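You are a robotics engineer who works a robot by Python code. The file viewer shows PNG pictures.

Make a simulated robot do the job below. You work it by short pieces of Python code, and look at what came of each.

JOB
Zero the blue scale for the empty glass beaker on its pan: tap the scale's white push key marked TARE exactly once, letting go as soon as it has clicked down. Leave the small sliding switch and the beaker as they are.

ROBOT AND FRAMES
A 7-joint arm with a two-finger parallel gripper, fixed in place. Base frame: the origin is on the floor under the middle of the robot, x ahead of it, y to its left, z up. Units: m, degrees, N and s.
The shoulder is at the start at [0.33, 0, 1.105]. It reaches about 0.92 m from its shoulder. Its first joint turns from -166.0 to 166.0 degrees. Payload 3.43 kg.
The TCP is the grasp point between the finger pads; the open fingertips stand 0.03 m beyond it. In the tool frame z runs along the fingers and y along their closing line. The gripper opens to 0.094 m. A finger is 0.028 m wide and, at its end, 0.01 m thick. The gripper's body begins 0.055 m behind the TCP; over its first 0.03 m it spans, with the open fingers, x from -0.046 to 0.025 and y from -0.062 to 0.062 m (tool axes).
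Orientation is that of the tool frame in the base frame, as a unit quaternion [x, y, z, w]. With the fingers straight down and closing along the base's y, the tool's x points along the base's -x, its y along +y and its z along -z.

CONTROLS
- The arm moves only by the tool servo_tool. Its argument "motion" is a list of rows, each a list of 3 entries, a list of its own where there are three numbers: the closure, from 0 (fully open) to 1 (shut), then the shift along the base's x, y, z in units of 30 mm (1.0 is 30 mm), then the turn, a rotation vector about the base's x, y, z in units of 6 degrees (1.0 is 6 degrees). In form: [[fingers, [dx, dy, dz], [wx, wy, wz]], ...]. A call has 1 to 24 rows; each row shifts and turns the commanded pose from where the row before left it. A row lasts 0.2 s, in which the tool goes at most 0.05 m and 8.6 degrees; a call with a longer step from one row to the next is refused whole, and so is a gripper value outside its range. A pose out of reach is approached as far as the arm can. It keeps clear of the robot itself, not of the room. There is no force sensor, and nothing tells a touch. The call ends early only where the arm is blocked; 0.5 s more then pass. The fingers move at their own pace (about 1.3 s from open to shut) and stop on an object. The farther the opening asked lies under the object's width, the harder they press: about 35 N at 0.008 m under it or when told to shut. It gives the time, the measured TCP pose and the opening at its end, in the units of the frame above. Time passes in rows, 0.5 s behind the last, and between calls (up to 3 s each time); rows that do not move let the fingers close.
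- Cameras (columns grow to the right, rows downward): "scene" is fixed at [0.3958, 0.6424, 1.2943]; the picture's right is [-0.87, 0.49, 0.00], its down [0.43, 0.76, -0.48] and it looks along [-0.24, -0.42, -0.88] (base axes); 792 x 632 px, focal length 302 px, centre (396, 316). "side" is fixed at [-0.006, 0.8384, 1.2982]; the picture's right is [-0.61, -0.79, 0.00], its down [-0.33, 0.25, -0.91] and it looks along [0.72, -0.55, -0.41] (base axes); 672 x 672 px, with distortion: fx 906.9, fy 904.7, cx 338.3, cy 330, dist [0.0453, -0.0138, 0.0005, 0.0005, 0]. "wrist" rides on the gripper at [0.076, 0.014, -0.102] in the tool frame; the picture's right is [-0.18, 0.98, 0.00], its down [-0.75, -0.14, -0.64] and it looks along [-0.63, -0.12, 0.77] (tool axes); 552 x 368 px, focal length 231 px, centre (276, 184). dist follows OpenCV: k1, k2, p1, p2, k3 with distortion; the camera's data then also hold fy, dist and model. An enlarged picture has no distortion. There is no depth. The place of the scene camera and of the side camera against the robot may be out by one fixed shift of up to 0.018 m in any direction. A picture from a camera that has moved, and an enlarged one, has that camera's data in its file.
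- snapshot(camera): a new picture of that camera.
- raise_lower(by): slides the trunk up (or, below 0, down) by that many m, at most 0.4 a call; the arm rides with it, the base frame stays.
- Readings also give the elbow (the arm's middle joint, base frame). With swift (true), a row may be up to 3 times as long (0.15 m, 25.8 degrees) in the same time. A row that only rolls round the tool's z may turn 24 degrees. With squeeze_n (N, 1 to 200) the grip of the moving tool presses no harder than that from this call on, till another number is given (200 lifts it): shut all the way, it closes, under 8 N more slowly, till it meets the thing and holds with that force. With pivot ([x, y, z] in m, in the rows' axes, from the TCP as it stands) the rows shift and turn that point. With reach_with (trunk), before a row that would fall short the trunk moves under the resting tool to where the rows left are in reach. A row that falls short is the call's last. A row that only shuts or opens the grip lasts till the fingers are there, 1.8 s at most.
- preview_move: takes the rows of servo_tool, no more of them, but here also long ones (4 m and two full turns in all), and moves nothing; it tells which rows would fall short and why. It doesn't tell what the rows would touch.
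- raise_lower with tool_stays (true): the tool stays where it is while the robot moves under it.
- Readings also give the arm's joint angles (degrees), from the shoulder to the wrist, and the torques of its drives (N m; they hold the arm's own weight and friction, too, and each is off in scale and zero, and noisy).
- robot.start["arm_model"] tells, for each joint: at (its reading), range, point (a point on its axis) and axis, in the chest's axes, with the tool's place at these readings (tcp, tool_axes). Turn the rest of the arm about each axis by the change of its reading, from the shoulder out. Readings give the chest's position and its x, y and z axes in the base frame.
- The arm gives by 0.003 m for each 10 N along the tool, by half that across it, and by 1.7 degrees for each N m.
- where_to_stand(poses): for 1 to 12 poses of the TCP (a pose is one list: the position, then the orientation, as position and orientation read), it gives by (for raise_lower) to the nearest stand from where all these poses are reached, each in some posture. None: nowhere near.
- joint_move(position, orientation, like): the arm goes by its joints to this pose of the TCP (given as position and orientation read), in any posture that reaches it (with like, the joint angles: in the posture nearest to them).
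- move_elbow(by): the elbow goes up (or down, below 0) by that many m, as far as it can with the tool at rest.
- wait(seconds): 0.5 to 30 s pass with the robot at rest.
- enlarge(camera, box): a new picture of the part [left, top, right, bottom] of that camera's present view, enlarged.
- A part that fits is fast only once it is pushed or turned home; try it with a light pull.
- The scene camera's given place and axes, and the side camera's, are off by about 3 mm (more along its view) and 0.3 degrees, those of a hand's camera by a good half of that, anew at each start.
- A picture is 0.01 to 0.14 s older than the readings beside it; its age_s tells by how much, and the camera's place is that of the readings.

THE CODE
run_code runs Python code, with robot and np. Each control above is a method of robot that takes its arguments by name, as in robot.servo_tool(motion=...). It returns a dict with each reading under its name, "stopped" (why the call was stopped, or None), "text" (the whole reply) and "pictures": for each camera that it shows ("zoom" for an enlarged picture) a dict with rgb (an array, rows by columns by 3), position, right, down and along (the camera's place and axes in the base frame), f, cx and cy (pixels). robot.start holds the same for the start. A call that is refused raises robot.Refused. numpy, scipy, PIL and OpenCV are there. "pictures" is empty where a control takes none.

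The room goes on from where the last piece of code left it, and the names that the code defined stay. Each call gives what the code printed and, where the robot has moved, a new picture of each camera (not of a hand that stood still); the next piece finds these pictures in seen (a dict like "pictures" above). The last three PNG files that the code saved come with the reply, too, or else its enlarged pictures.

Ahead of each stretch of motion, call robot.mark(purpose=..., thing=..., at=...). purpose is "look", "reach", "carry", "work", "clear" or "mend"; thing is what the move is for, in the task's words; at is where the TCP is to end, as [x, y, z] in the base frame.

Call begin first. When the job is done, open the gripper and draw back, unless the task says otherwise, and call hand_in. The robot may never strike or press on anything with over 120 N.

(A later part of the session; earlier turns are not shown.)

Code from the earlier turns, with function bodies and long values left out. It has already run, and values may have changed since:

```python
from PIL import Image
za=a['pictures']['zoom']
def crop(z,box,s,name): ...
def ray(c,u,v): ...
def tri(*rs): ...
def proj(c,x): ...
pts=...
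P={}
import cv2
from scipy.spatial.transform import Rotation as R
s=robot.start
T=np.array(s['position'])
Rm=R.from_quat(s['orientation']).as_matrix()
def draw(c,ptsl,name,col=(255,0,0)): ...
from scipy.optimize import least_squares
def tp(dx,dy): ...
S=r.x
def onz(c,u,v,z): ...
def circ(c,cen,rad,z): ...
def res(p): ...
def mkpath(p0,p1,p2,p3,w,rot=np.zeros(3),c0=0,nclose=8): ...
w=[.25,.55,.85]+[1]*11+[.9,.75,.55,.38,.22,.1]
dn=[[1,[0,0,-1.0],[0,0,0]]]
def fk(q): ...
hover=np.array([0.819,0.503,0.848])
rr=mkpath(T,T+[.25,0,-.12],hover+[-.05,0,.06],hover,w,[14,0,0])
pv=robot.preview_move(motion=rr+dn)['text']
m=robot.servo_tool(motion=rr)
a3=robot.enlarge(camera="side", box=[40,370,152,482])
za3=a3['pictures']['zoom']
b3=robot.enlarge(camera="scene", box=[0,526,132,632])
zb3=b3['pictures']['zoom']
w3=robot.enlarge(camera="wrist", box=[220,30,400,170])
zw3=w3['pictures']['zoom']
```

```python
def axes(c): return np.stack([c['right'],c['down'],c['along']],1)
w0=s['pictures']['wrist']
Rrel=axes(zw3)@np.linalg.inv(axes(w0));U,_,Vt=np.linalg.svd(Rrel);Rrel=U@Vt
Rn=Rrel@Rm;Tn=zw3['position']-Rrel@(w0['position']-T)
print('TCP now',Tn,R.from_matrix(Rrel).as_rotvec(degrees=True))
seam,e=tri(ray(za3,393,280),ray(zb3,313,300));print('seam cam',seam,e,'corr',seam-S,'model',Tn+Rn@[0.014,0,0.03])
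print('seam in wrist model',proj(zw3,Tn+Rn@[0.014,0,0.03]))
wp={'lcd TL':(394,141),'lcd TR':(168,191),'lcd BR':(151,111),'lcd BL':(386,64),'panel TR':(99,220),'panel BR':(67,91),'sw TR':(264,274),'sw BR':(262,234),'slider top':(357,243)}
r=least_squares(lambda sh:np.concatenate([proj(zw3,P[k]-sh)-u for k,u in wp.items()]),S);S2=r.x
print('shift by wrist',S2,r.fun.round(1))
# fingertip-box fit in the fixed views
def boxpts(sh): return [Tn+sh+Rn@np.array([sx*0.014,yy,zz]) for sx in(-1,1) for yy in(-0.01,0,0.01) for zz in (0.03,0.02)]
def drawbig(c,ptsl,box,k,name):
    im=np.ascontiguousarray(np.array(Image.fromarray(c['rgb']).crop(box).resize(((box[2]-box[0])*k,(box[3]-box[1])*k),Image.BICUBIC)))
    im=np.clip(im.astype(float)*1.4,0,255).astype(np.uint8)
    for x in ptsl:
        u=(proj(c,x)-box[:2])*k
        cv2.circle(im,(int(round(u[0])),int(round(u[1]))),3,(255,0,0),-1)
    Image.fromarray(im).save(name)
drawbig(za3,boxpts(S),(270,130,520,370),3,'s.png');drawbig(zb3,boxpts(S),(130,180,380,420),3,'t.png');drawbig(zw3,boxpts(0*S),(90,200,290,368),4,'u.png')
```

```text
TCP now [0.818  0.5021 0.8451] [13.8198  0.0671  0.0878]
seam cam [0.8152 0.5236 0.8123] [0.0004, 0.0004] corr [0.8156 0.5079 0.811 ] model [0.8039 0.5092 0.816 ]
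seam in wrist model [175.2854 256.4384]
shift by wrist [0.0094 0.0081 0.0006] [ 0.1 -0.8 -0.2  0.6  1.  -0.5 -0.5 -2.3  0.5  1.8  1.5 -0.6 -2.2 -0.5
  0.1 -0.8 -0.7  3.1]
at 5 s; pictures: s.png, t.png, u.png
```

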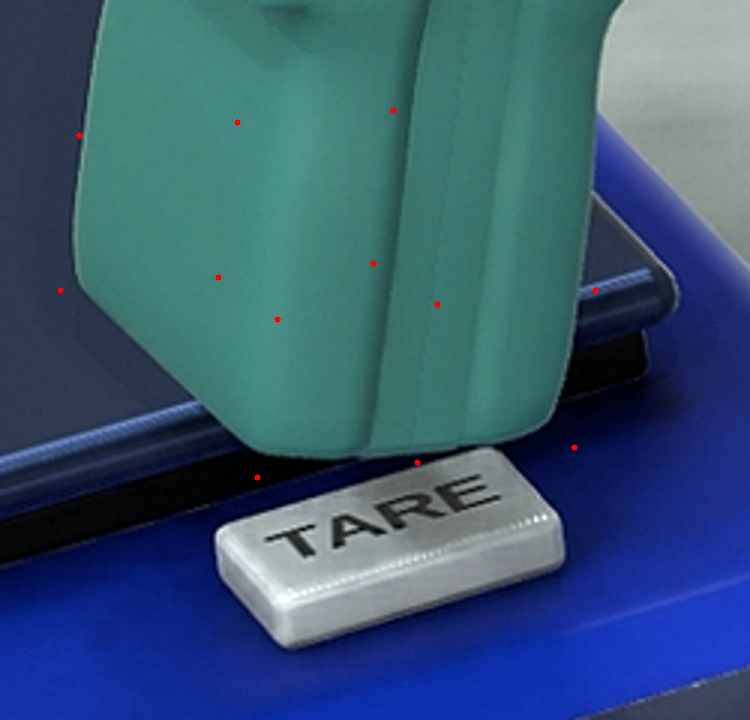

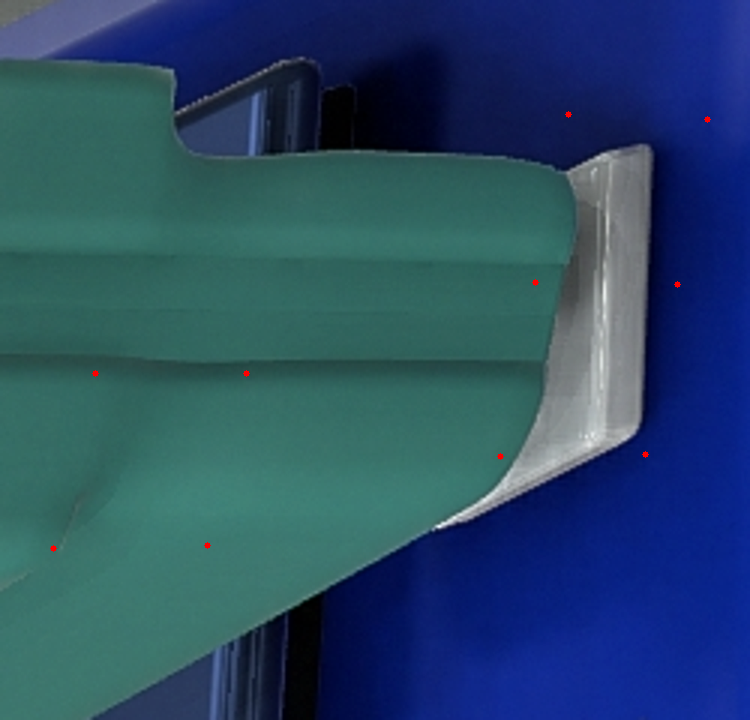

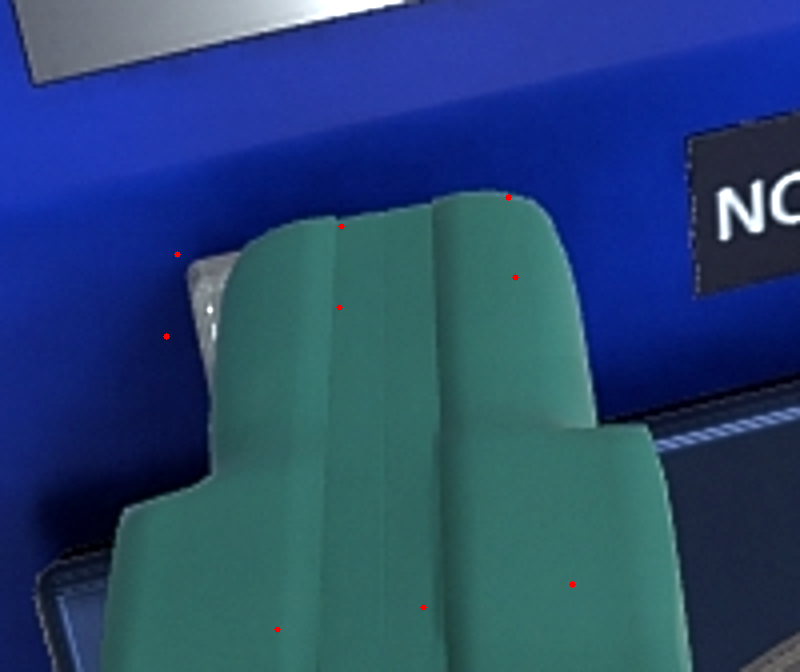

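```python
def refine_quad(c,q):
    g=cv2.GaussianBlur(c['rgb'][:,:,1].astype(np.float32),(0,0),0.8)
    from scipy.ndimage import map_coordinates
    q=np.array(q,float);lines=[]
    for i in range(4):
        a,b=q[i],q[(i+1)%4];t=(b-a)/np.linalg.norm(b-a);n=np.array([-t[1],t[0]]);pp=[]
        for f in np.linspace(.1,.9,40):
            p=a+(b-a)*f;o=np.arange(-4,4.01,.25);xy=p+o[:,None]*n
            v=map_coordinates(g,[xy[:,1],xy[:,0]],order=1);d=np.abs(np.gradient(v));d=np.clip(d-0.4*d.max(),0,None)
            pp.append(p+n*(o@d)/d.sum())
        pp=np.array(pp);m_=pp.mean(0);nn=np.linalg.svd(pp-m_)[2][1];lines.append((nn,nn@m_))
    return np.array([np.linalg.solve(np.array([lines[i-1][0],lines[i][0]]),[lines[i-1][1],lines[i][1]]) for i in range(4)])+0.5
ks=['lcd TL','lcd TR','lcd BR','lcd BL']
qa=refine_quad(za3,[pts[k][0] for k in ks]);qb=refine_quad(zb3,[pts[k][1] for k in ks]);qw=refine_quad(zw3,[wp[k] for k in ks])
print(qa,qb,qw)
O={k:[qa[i],qb[i],qw[i],0.5] for i,k in enumerate(ks)}
for k in ['panel TR','panel BR','sw TR','sw BR']: O[k]=[pts[k][0],pts[k][1],wp[k],1.5]
for k in ['tare c','key TL','key TR','key BR','key BL','pan FR']: O[k]=[pts[k][0],pts[k][1],None,1.5]
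O['g+']=[(392.7,282.3),(311,300.3),(198.25,250.75),1.0]
O['g-']=[(424,279),(319.3,268),(173.75,254.25),1.0]
names=list(O)
def mod(c,p):
    Rr=R.from_rotvec(p[3:]).as_matrix();d=dict(c);d['position']=c['position']+p[:3]
    for k in('right','down','along'): d[k]=Rr@c[k]
    return d
X0=np.array([tri(ray(za3,*O[k][0]),ray(zb3,*O[k][1]))[0]-S2 for k in names])
for k,x in zip(names,X0): print('two-view',k,x)
def unpack(p):
    sh=p[:3];return [mod(za3,np.r_[p[3:6]-sh,p[6:9]]),mod(zb3,np.r_[p[9:12]-sh,p[12:15]]),mod(zw3,p[15:21])],p[21:].reshape(-1,3)
def rs(p):
    cs,X=unpack(p);o=[p[:3]/0.012,p[3:6]/.004,p[6:9]/.005,p[9:12]/.004,p[12:15]/.005,p[15:18]/.002,p[18:21]/.003]
    for k,x in zip(names,X):
        for c,u in zip(cs,O[k][:3]):
            if u is not None:o.append((proj(c,x)-u)/O[k][3])
    gm=(X[-1]+X[-2])/2;o.append(Rn.T@(gm-(Tn+Rn@[0.0135,0,0.03]))/np.array([.001,.001,.0007]))
    return np.concatenate(o)
r=least_squares(rs,np.r_[S2,np.zeros(18),X0.ravel()],x_scale=0.001);cs,X=unpack(r.x);XX=dict(zip(names,X))
print('cost',r.cost,r.x[:21])
for k in names: print(k,XX[k])
gm=(X[-1]+X[-2])/2;print('fingertip near edge in tool',Rn.T@(gm-Tn))
kc=np.mean([XX[k] for k in['key TL','key TR','key BR','key BL']],0);print('key',kc,'key - tip',kc-gm,XX['tare c']-gm)
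cov=np.linalg.inv(r.jac.T@r.jac);J=np.zeros((3,len(r.x)));i=names.index('tare c')
J[:,21+3*i:24+3*i]=np.eye(3);J[:,-3:]=-.5*np.eye(3);J[:,-6:-3]=-.5*np.eye(3);print('sigma',np.sqrt(np.diag(J@cov@J.T)))
```

```text
[[ 85.613  500.2316]
 [432.4048 393.4124]
 [474.8714 473.5393]
 [125.6683 584.2699]] [[440.7373 603.7662]
 [447.8812 243.9205]
 [569.8328 190.6698]
 [572.016  536.4213]] [[394.3365 141.7827]
 [167.5132 191.6318]
 [150.2494 111.499 ]
 [385.332   63.115 ]]
two-view lcd TL [0.8003 0.5774 0.7923]
two-view lcd TR [0.7973 0.5141 0.7918]
two-view lcd BR [0.7791 0.5153 0.7846]
two-view lcd BL [0.782  0.5784 0.785 ]
two-view panel TR [0.8    0.4947 0.7923]
two-view panel BR [0.7707 0.4966 0.7805]
two-view sw TR [0.8265 0.5357 0.7951]
two-view sw BR [0.8141 0.537  0.7956]
two-view tare c [0.8192 0.51   0.7993]
two-view key TL [0.8251 0.5183 0.7984]
two-view key TR [0.8243 0.5001 0.7983]
two-view key BR [0.8138 0.5008 0.7985]
two-view key BL [0.8148 0.5192 0.7986]
two-view pan FR [0.8316 0.4849 0.8011]
two-view g+ [0.8073 0.515  0.8104]
two-view g- [0.8064 0.5097 0.8096]
cost 13.204950620755403 [ 0.0004  0.0132  0.0054 -0.0008 -0.0015  0.0015 -0.0002 -0.0028 -0.
  0.0007  0.0001 -0.0021 -0.003   0.002   0.0001  0.0003 -0.0021  0.0006
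  0.     -0.0001 -0.0011]
lcd TL [0.7991 0.5731 0.7975]
lcd TR [0.7958 0.5112 0.7975]
lcd BR [0.7784 0.5121 0.79  ]
lcd BL [0.7817 0.574  0.79  ]
panel TR [0.7978 0.4924 0.7985]
panel BR [0.7701 0.4938 0.786 ]
sw TR [0.8242 0.5325 0.8011]
sw BR [0.8123 0.5335 0.8011]
tare c [0.8164 0.5074 0.8054]
key TL [0.8222 0.5155 0.8047]
key TR [0.8218 0.4975 0.8043]
key BR [0.8112 0.4984 0.8047]
key BL [0.8121 0.5164 0.8047]
pan FR [0.8279 0.4831 0.8078]
g+ [0.8044 0.5126 0.8167]
g- [0.8042 0.507  0.8154]
fingertip near edge in tool [0.0136 0.0006 0.0301]
key [0.8168 0.507  0.8046] key - tip [ 0.0125 -0.0028 -0.0114] [ 0.0121 -0.0024 -0.0106]
sigma [0.0009 0.0004 0.0008]
at 5 s; pictures: none, as the robot has not moved
```

```python
d1=np.array([-0.010,0.005,-0.005])
rr=[[1,(np.array(f)*d1/0.03).tolist(),[0,0,0]] for f in ([.45,.45,.25],[.4,.4,.4],[.15,.15,.35])]
pv=robot.preview_move(motion=rr+[[1,[0,0,-.4],[0,0,0]]])['text'];print(pv);assert 'every row' in pv
robot.mark(purpose="reach",thing="the scale's white TARE key",at=(Tn+d1).tolist())
m2=robot.servo_tool(motion=rr);print(m2['text'])
a4=robot.enlarge(camera="side", box=[40,370,152,482]); za4=a4['pictures']['zoom']
b4=robot.enlarge(camera="scene", box=[0,526,132,632]); zb4=b4['pictures']['zoom']
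w4=robot.enlarge(camera="wrist", box=[220,30,400,170]); zw4=w4['pictures']['zoom']
def tcp_from(c):
    Rrel=axes(c)@np.linalg.inv(axes(w0));U,_,Vt=np.linalg.svd(Rrel);Rrel=U@Vt
    return c['position']-Rrel@(w0['position']-T),Rrel@Rm
print(tcp_from(zw4)[0],'wanted',Tn+d1)
```

```text
every row is in reach
clock: 5.6
position: [0.8072, 0.5082, 0.8421]
orientation: [0.0, 0.993, 0.121, 0.0]
width: 0.0
joint angles: [-67.2, 79.4, 72.2, 40.6, -57.4, -86.5, 28.8]
joint torques: [1.23, 25.41, -4.13, 5.56, -1.16, 0.5, 0.16]
elbow: [0.5046, 0.3232, 1.0508]
joints allow a turn about the tool's z of: [130.0, -210.0]
trunk travel left (down, up): [-0.3, 0.31]
chest position: [0.3302, 0.001, 1.1073]
chest axes: [[1.0, 0.0, -0.0001], [0.0, 1.0, -0.0002], [0.0001, 0.0002, 1.0]]
[0.809  0.5065 0.8414] wanted [0.808  0.5071 0.8401]
at 6 s; pictures: scene, wrist, side, 048_zoom.png, 049_zoom.png, 050_zoom.png
```

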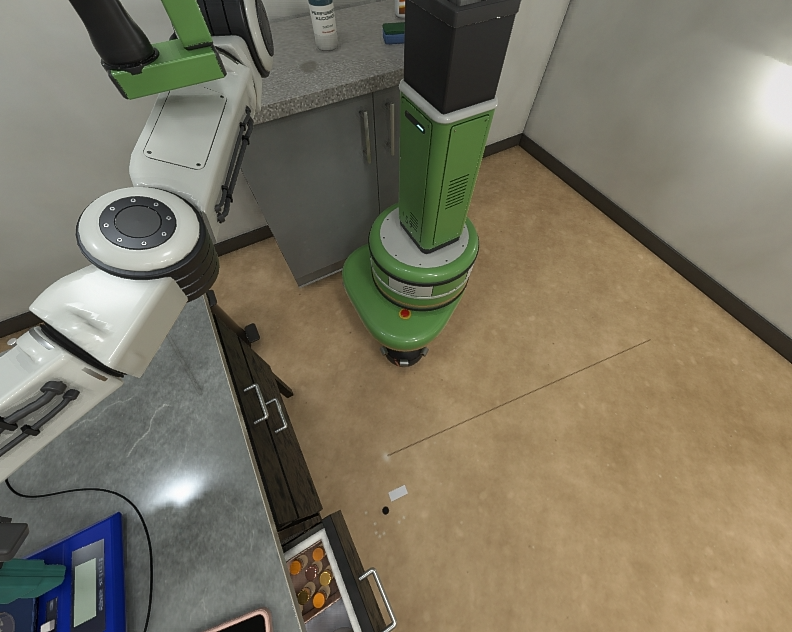

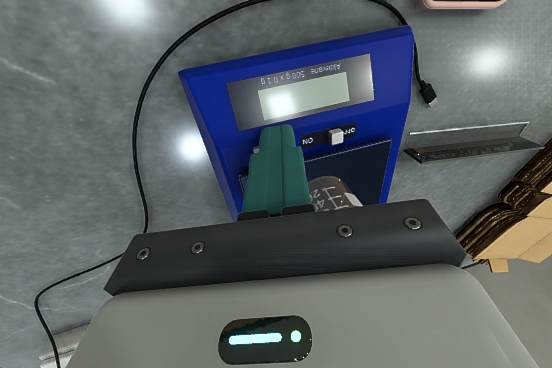

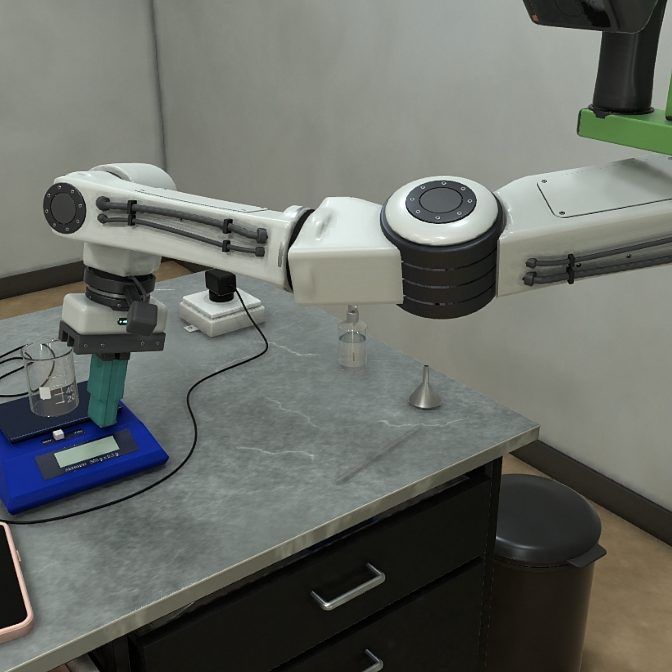

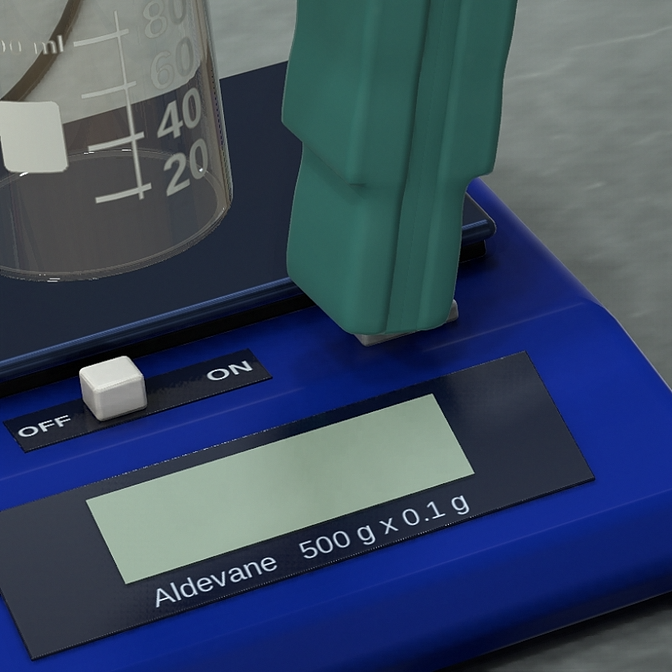

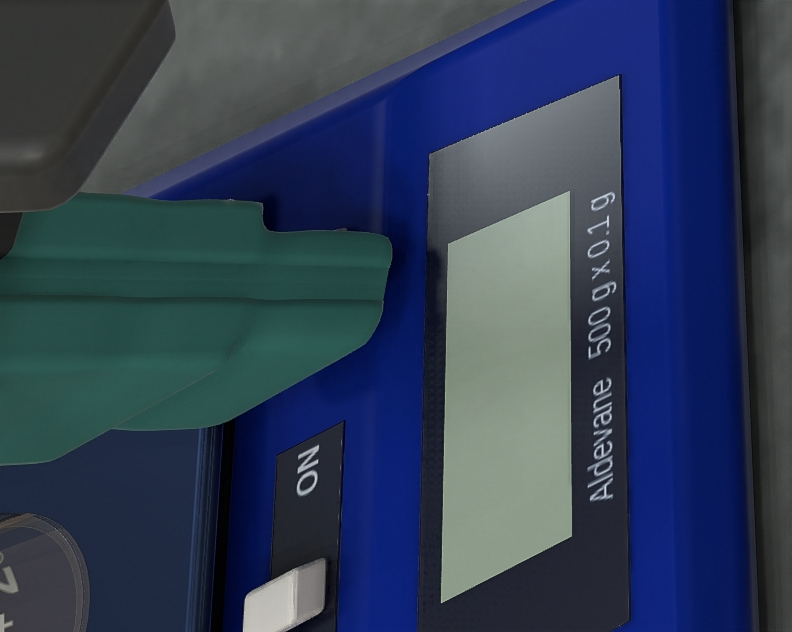

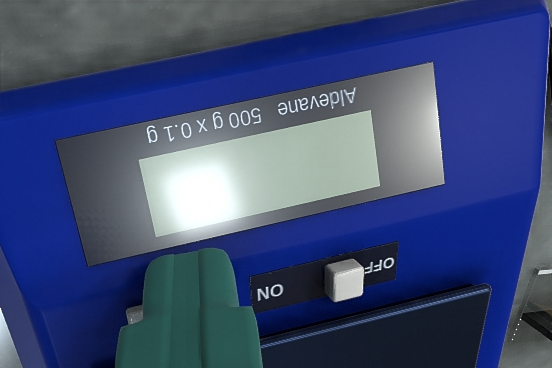

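```python
def shiftof(A,Bb,box):
    def msk(im):
        f=im.astype(np.float32);return np.dstack([np.clip((f[...,1]-f[...,0])/25,0,1)*np.clip((f[...,1]-f[...,2]+8)/10,0,1)*40,f[...,1]*((f[...,1]-f[...,0]>12)&(f[...,1]>=f[...,2]-4))]).astype(np.float32)
    a=msk(A['rgb'])[...,0];b=msk(Bb['rgb'])[...,0]
    t=a[box[1]:box[3],box[0]:box[2]];c=cv2.matchTemplate(b,t,cv2.TM_CCOEFF_NORMED);y,x=np.unravel_index(c.argmax(),c.shape)
    sx=(c[y,x-1]-c[y,x+1])/(2*(c[y,x-1]-2*c[y,x]+c[y,x+1]));sy=(c[y-1,x]-c[y+1,x])/(2*(c[y-1,x]-2*c[y,x]+c[y+1,x]))
    return np.array([x+sx-box[0],y+sy-box[1]]),c.max()
sa,ca=shiftof(za3,za4,(330,220,480,295));sb,cb=shiftof(zb3,zb4,(255,215,335,365));print(sa,ca,sb,cb)
gm2,e=tri(ray(cs[0],*(proj(cs[0],gm)+sa)),ray(cs[1],*(proj(cs[1],gm)+sb)));print('moved by fixed cams',gm2-gm,e)
qw4=refine_quad(zw4,[(380,186),(156,237),(139,159),(371,110)])
o4={k:qw4[i] for i,k in enumerate(ks)};o4.update({'panel TR':(88,267),'panel BR':(55,141)})
o3={k:O[k][2] for k in o4}
def pnp(o,rot):
    f=lambda p:np.concatenate([(proj(mod(cs[2],np.r_[p[:3],p[3:]]),XX[k])-u)/(0.4 if 'lcd' in k else 1.2) for k,u in o.items()]+[(p[3:]-rot)/0.002])
    return least_squares(f,np.zeros(6),x_scale=.001).x
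rot=R.from_matrix(tcp_from(zw4)[1]@Rn.T).as_rotvec()
p3_,p4_=pnp(o3,0*rot),pnp(o4,rot);print('wrist pnp',p3_,p4_)
tipw=lambda p:cs[2]['position']+p[:3]+R.from_rotvec(p[3:]).apply(gm-cs[2]['position'])
print('moved by wrist',tipw(p4_)-tipw(p3_))
print('key - tip',XX['tare c']-gm2,kc-gm2)
drawbig(za4,[],(270,180,520,400),3,'s.png')
e5=robot.enlarge(camera="side", box=[10,290,170,450]);Image.fromarray(e5['pictures']['zoom']['rgb']).save('t.png')
```

```text
[180. 243.] 1.0 [343.  67.] 1.0
moved by fixed cams [-0.0792  0.0284  0.0049] [0.0226, 0.0226]
wrist pnp [-0.      0.      0.     -0.0002 -0.     -0.0001] [-0.0092  0.0058 -0.0044  0.0017 -0.0009 -0.0012]
moved by wrist [-0.009   0.006  -0.0043]
key - tip [ 0.0914 -0.0308 -0.0155] [ 0.0917 -0.0312 -0.0163]
at 6 s; pictures: s.png, t.png
```

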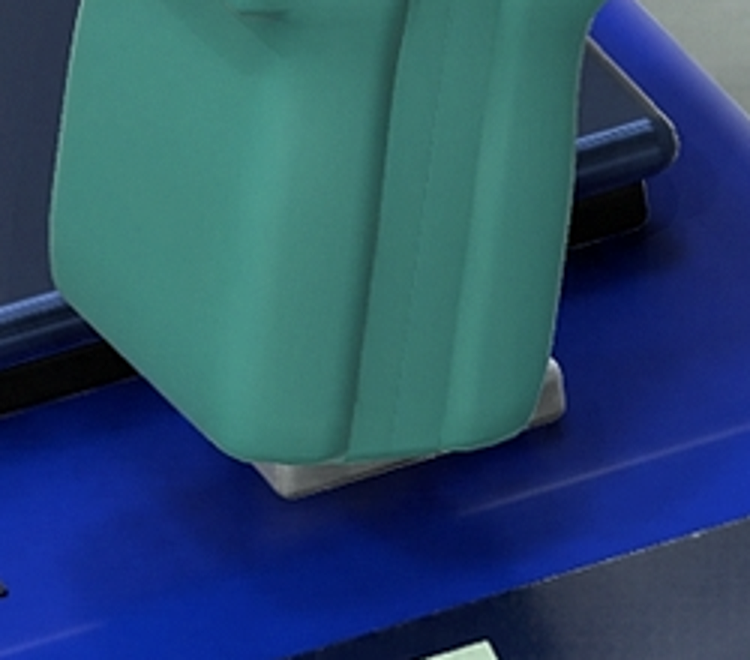

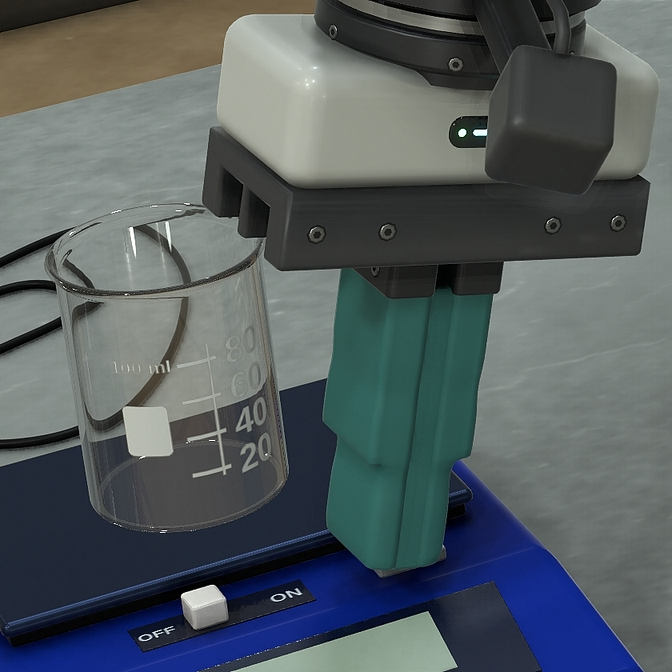

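```python
gm2,e=tri(ray(cs[0],*(proj(cs[0],gm)+[-7,51.6])),ray(cs[1],*(proj(cs[1],gm)+[72,0])));print('moved by fixed cams',gm2-gm,e)
gm2w=gm+tipw(p4_)-tipw(p3_)
print('key - tip',XX['tare c']-gm2,kc-gm2,XX['tare c']-gm2w)
print('far finger face x',gm2w[0]+0.0275,'pan edge x',XX['pan FR'][0]+0.001,'contact line y',gm2w[1]-0.008,'key y',XX['key TR'][1],XX['key TL'][1])
drawbig(zb4,[gm2w],(230,190,440,400),3,'s.png');drawbig(za4,[],(270,180,520,400),3,'t.png')
print(proj(cs[0],gm2w),proj(cs[1],gm2w),proj(cs[0],gm),proj(cs[1],gm))
tap=[[1,[0,0,z/30],[0,0,0]] for z in (-3.5,-3.5,-3.2,-2.2,0,7,12,8)]
print(robot.preview_move(motion=tap)['text'])
```

```text
moved by fixed cams [-0.0097  0.0062 -0.0038] [0.0, 0.0]
key - tip [ 0.0218 -0.0085 -0.0068] [ 0.0222 -0.009  -0.0077] [ 0.0212 -0.0083 -0.0063]
far finger face x 0.8227615681257373 pan edge x 0.8288748799396044 contact line y 0.5077294028627256 key y 0.4975135268061325 0.5155414180143251
[401.0882 332.6677] [386.8936 283.9248] [408.4245 280.4028] [315.4409 284.415 ]
every row is in reach
at 6 s; pictures: scene, wrist, side, s.png, t.png
```

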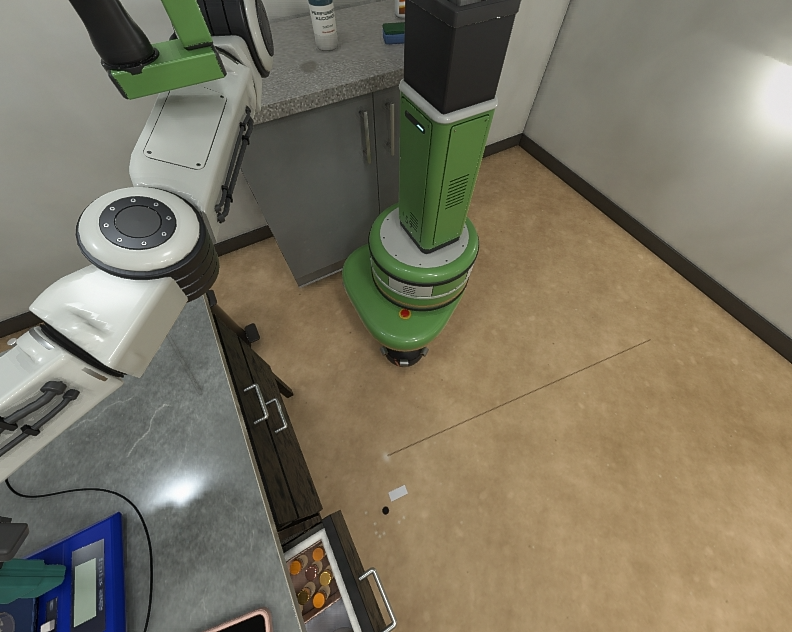

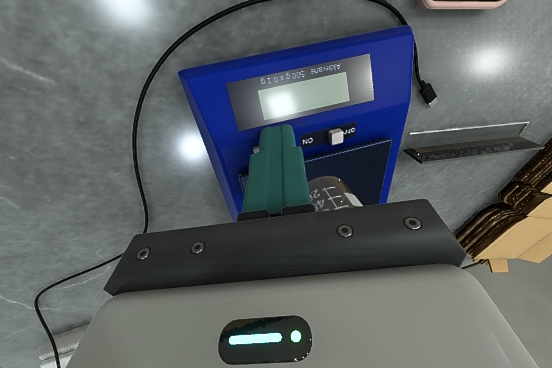

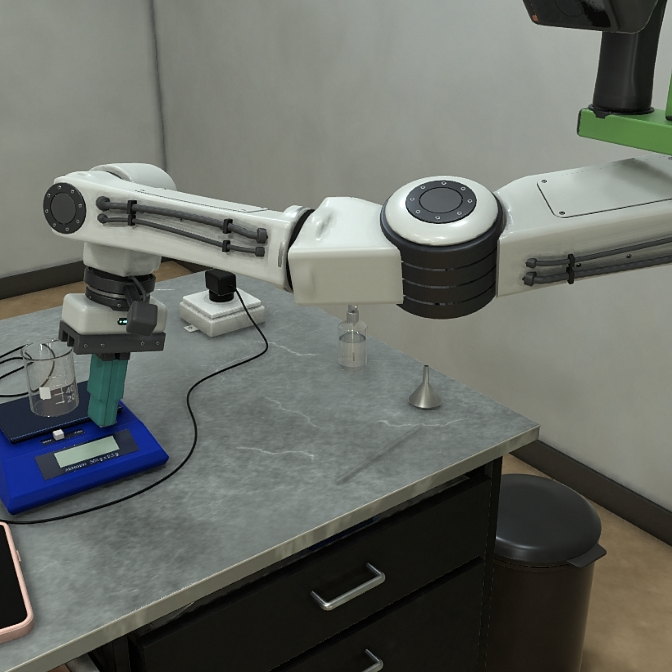

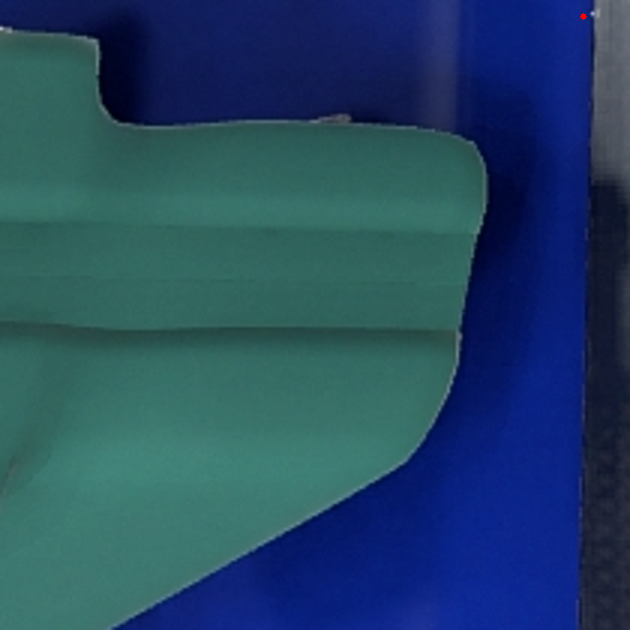

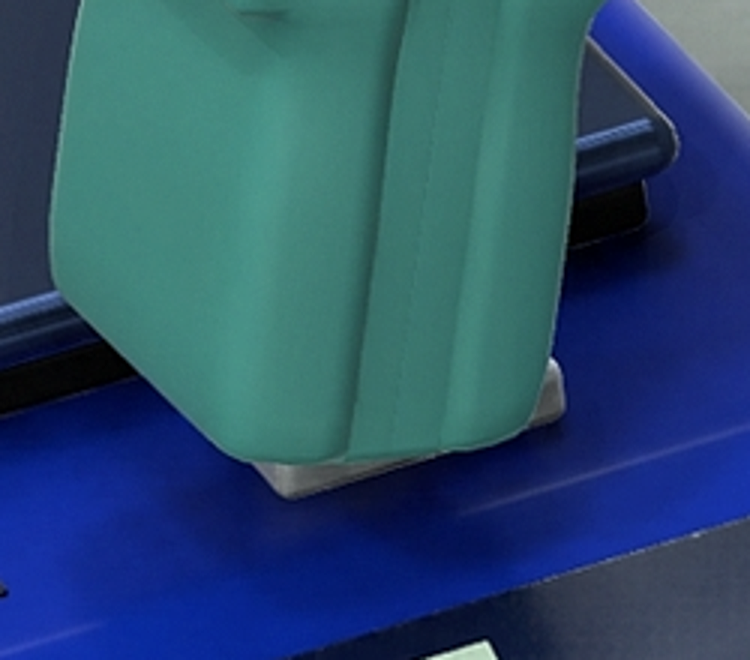

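```python
robot.mark(purpose="work",thing="the scale's white TARE key",at=[0.8085,0.5075,0.856])
m3=robot.servo_tool(motion=tap);print(m3['text'],m3['stopped'])
a5=robot.enlarge(camera="side", box=[40,370,152,482]); za5=a5['pictures']['zoom']
w5=robot.enlarge(camera="wrist", box=[220,30,400,170]); zw5=w5['pictures']['zoom']
```

```text
clock: 7.6
position: [0.8078, 0.5081, 0.8572]
orientation: [0.0, 0.993, 0.121, 0.0]
width: 0.0
joint angles: [-67.4, 80.3, 71.2, 41.3, -57.3, -88.1, 28.8]
joint torques: [1.51, 26.11, -4.13, 5.2, -1.18, 0.44, 0.18]
elbow: [0.5069, 0.3289, 1.0558]
joints allow a turn about the tool's z of: [60.0, -210.0]
trunk travel left (down, up): [-0.3, 0.31]
chest position: [0.3302, 0.001, 1.1073]
chest axes: [[1.0, 0.0, -0.0002], [0.0, 1.0, -0.0002], [0.0002, 0.0002, 1.0]] None
at 8 s; pictures: scene, wrist, side, 056_zoom.png, 057_zoom.png
```

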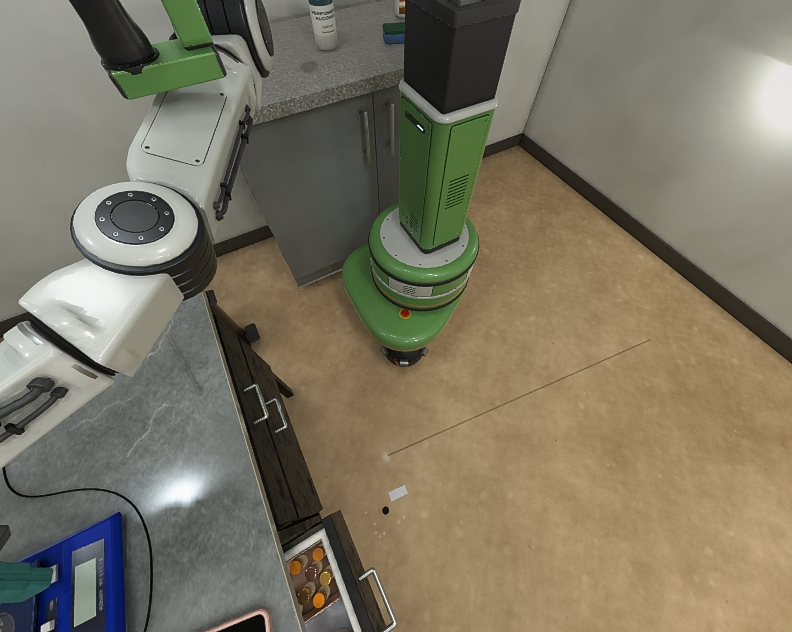

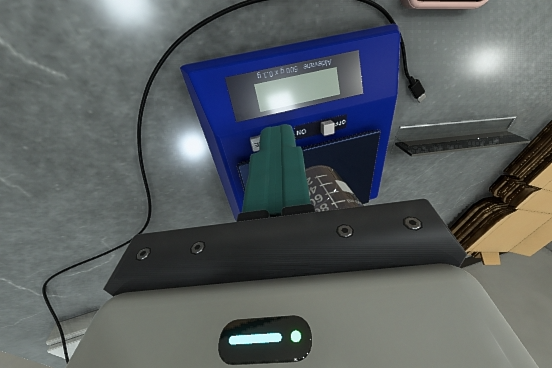

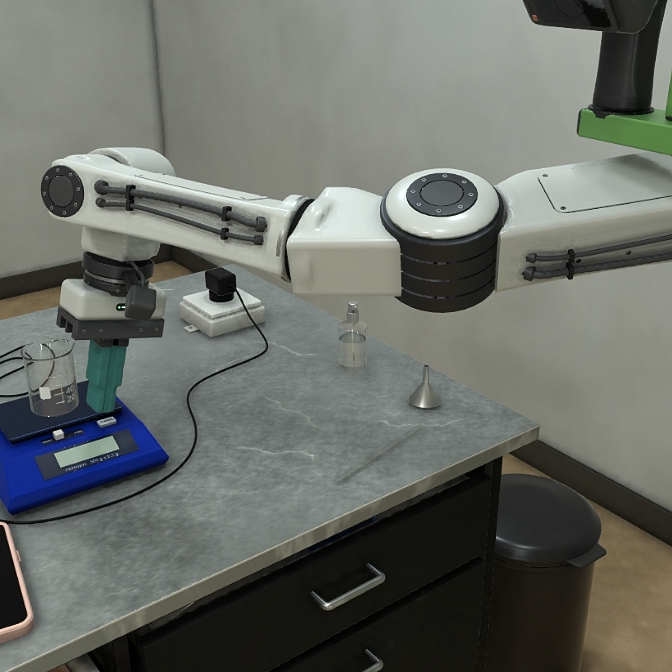

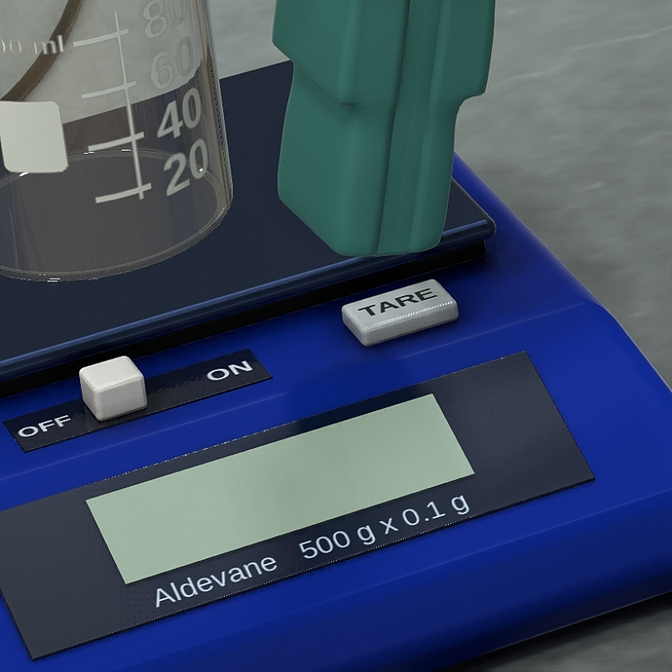

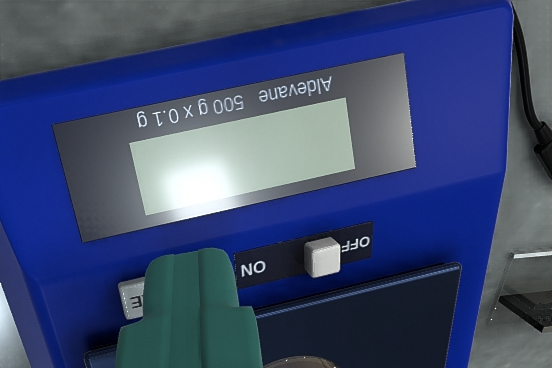

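```python
d=np.array([-0.13,-0.01,0.06]);ww=np.array([.4,.8,1,1,1,.8,.5,.25]);ww/=ww.sum()
cl=[.9,.7,.5,.3,.1,0,0,0]
rr=[[c,(d*f/0.03).tolist(),[0,0,0]] for c,f in zip(cl,ww)]
pv=robot.preview_move(motion=rr)['text'];print(pv);assert 'every row' in pv
robot.mark(purpose="clear",thing="the scale's white TARE key",at=(np.array(m3['position'])+d).tolist())
m4=robot.servo_tool(motion=rr);print(m4['text'])
a6=robot.enlarge(camera="side", box=[0,330,180,520]); za6=a6['pictures']['zoom']
Image.fromarray(np.hstack([za['rgb'],za6['rgb']])).save('cmp.png')
```

```text
every row is in reach
clock: 9.6
position: [0.6776, 0.4972, 0.9163]
orientation: [0.001, 0.992, 0.122, 0.001]
width: 0.0934
joint angles: [-90.7, 80.5, 71.4, 75.3, -62.2, -100.0, 21.9]
joint torques: [1.0, 22.36, -6.57, 4.55, -1.18, 0.38, 0.19]
elbow: [0.3613, 0.3673, 1.0539]
joints allow a turn about the tool's z of: [60.0, -200.0]
trunk travel left (down, up): [-0.3, 0.31]
chest position: [0.3313, 0.0008, 1.1031]
chest axes: [[1.0, 0.0, -0.0001], [0.0, 1.0, -0.0002], [0.0001, 0.0002, 1.0]]
at 10 s; pictures: scene, wrist, side, cmp.png
```

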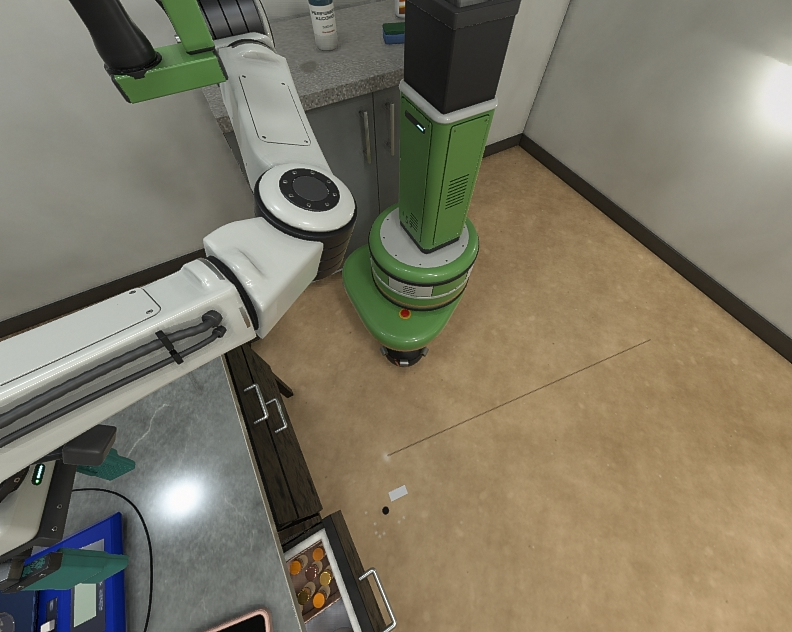

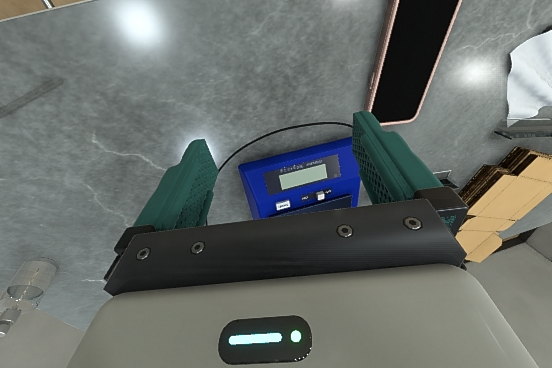

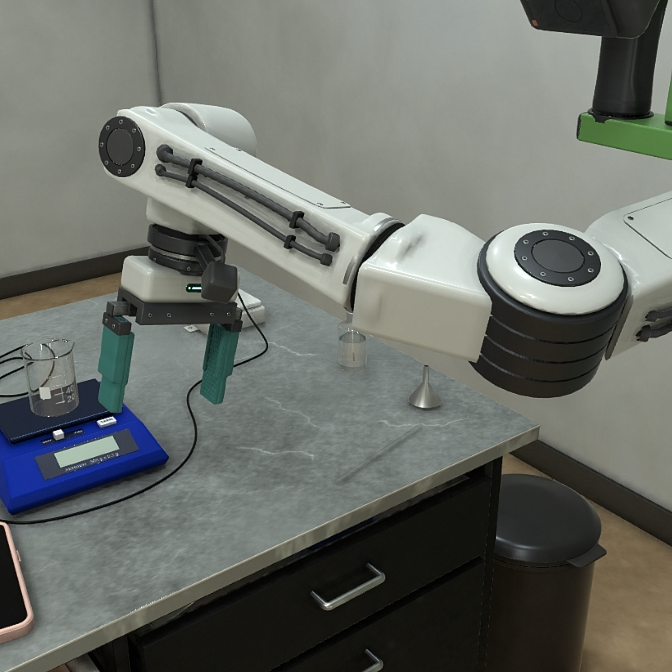

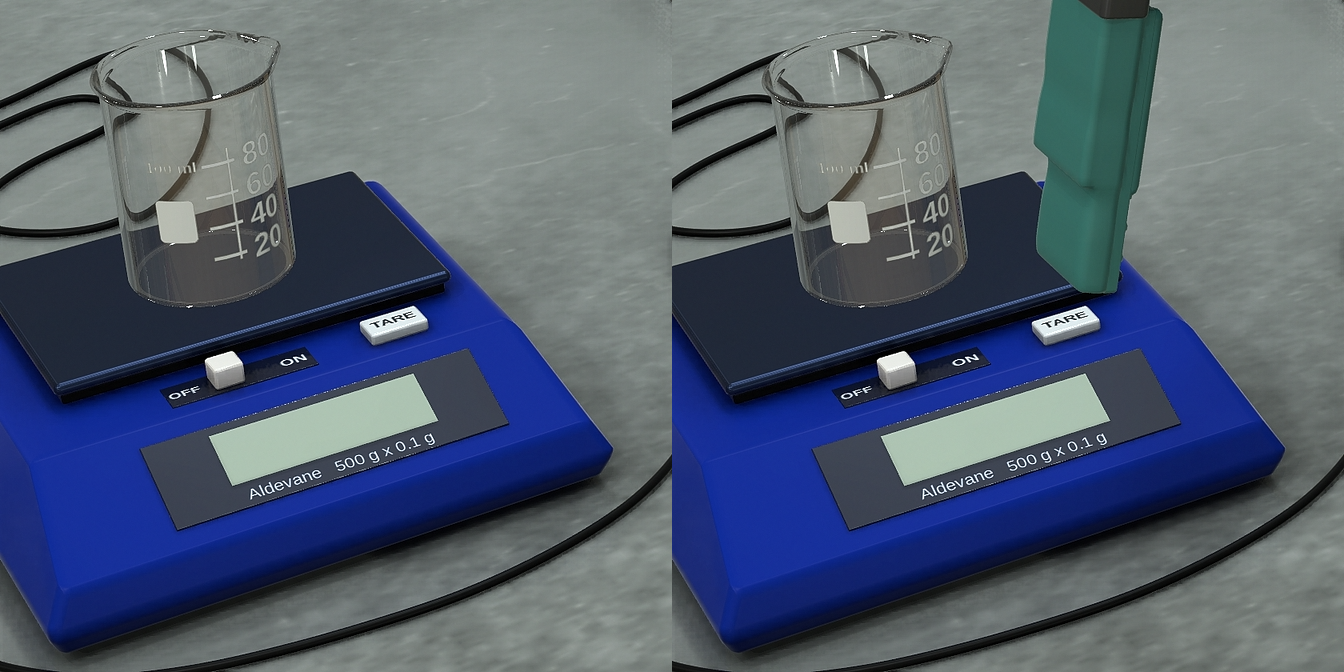

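Request:
hand_in()

```text
Handed in.
```

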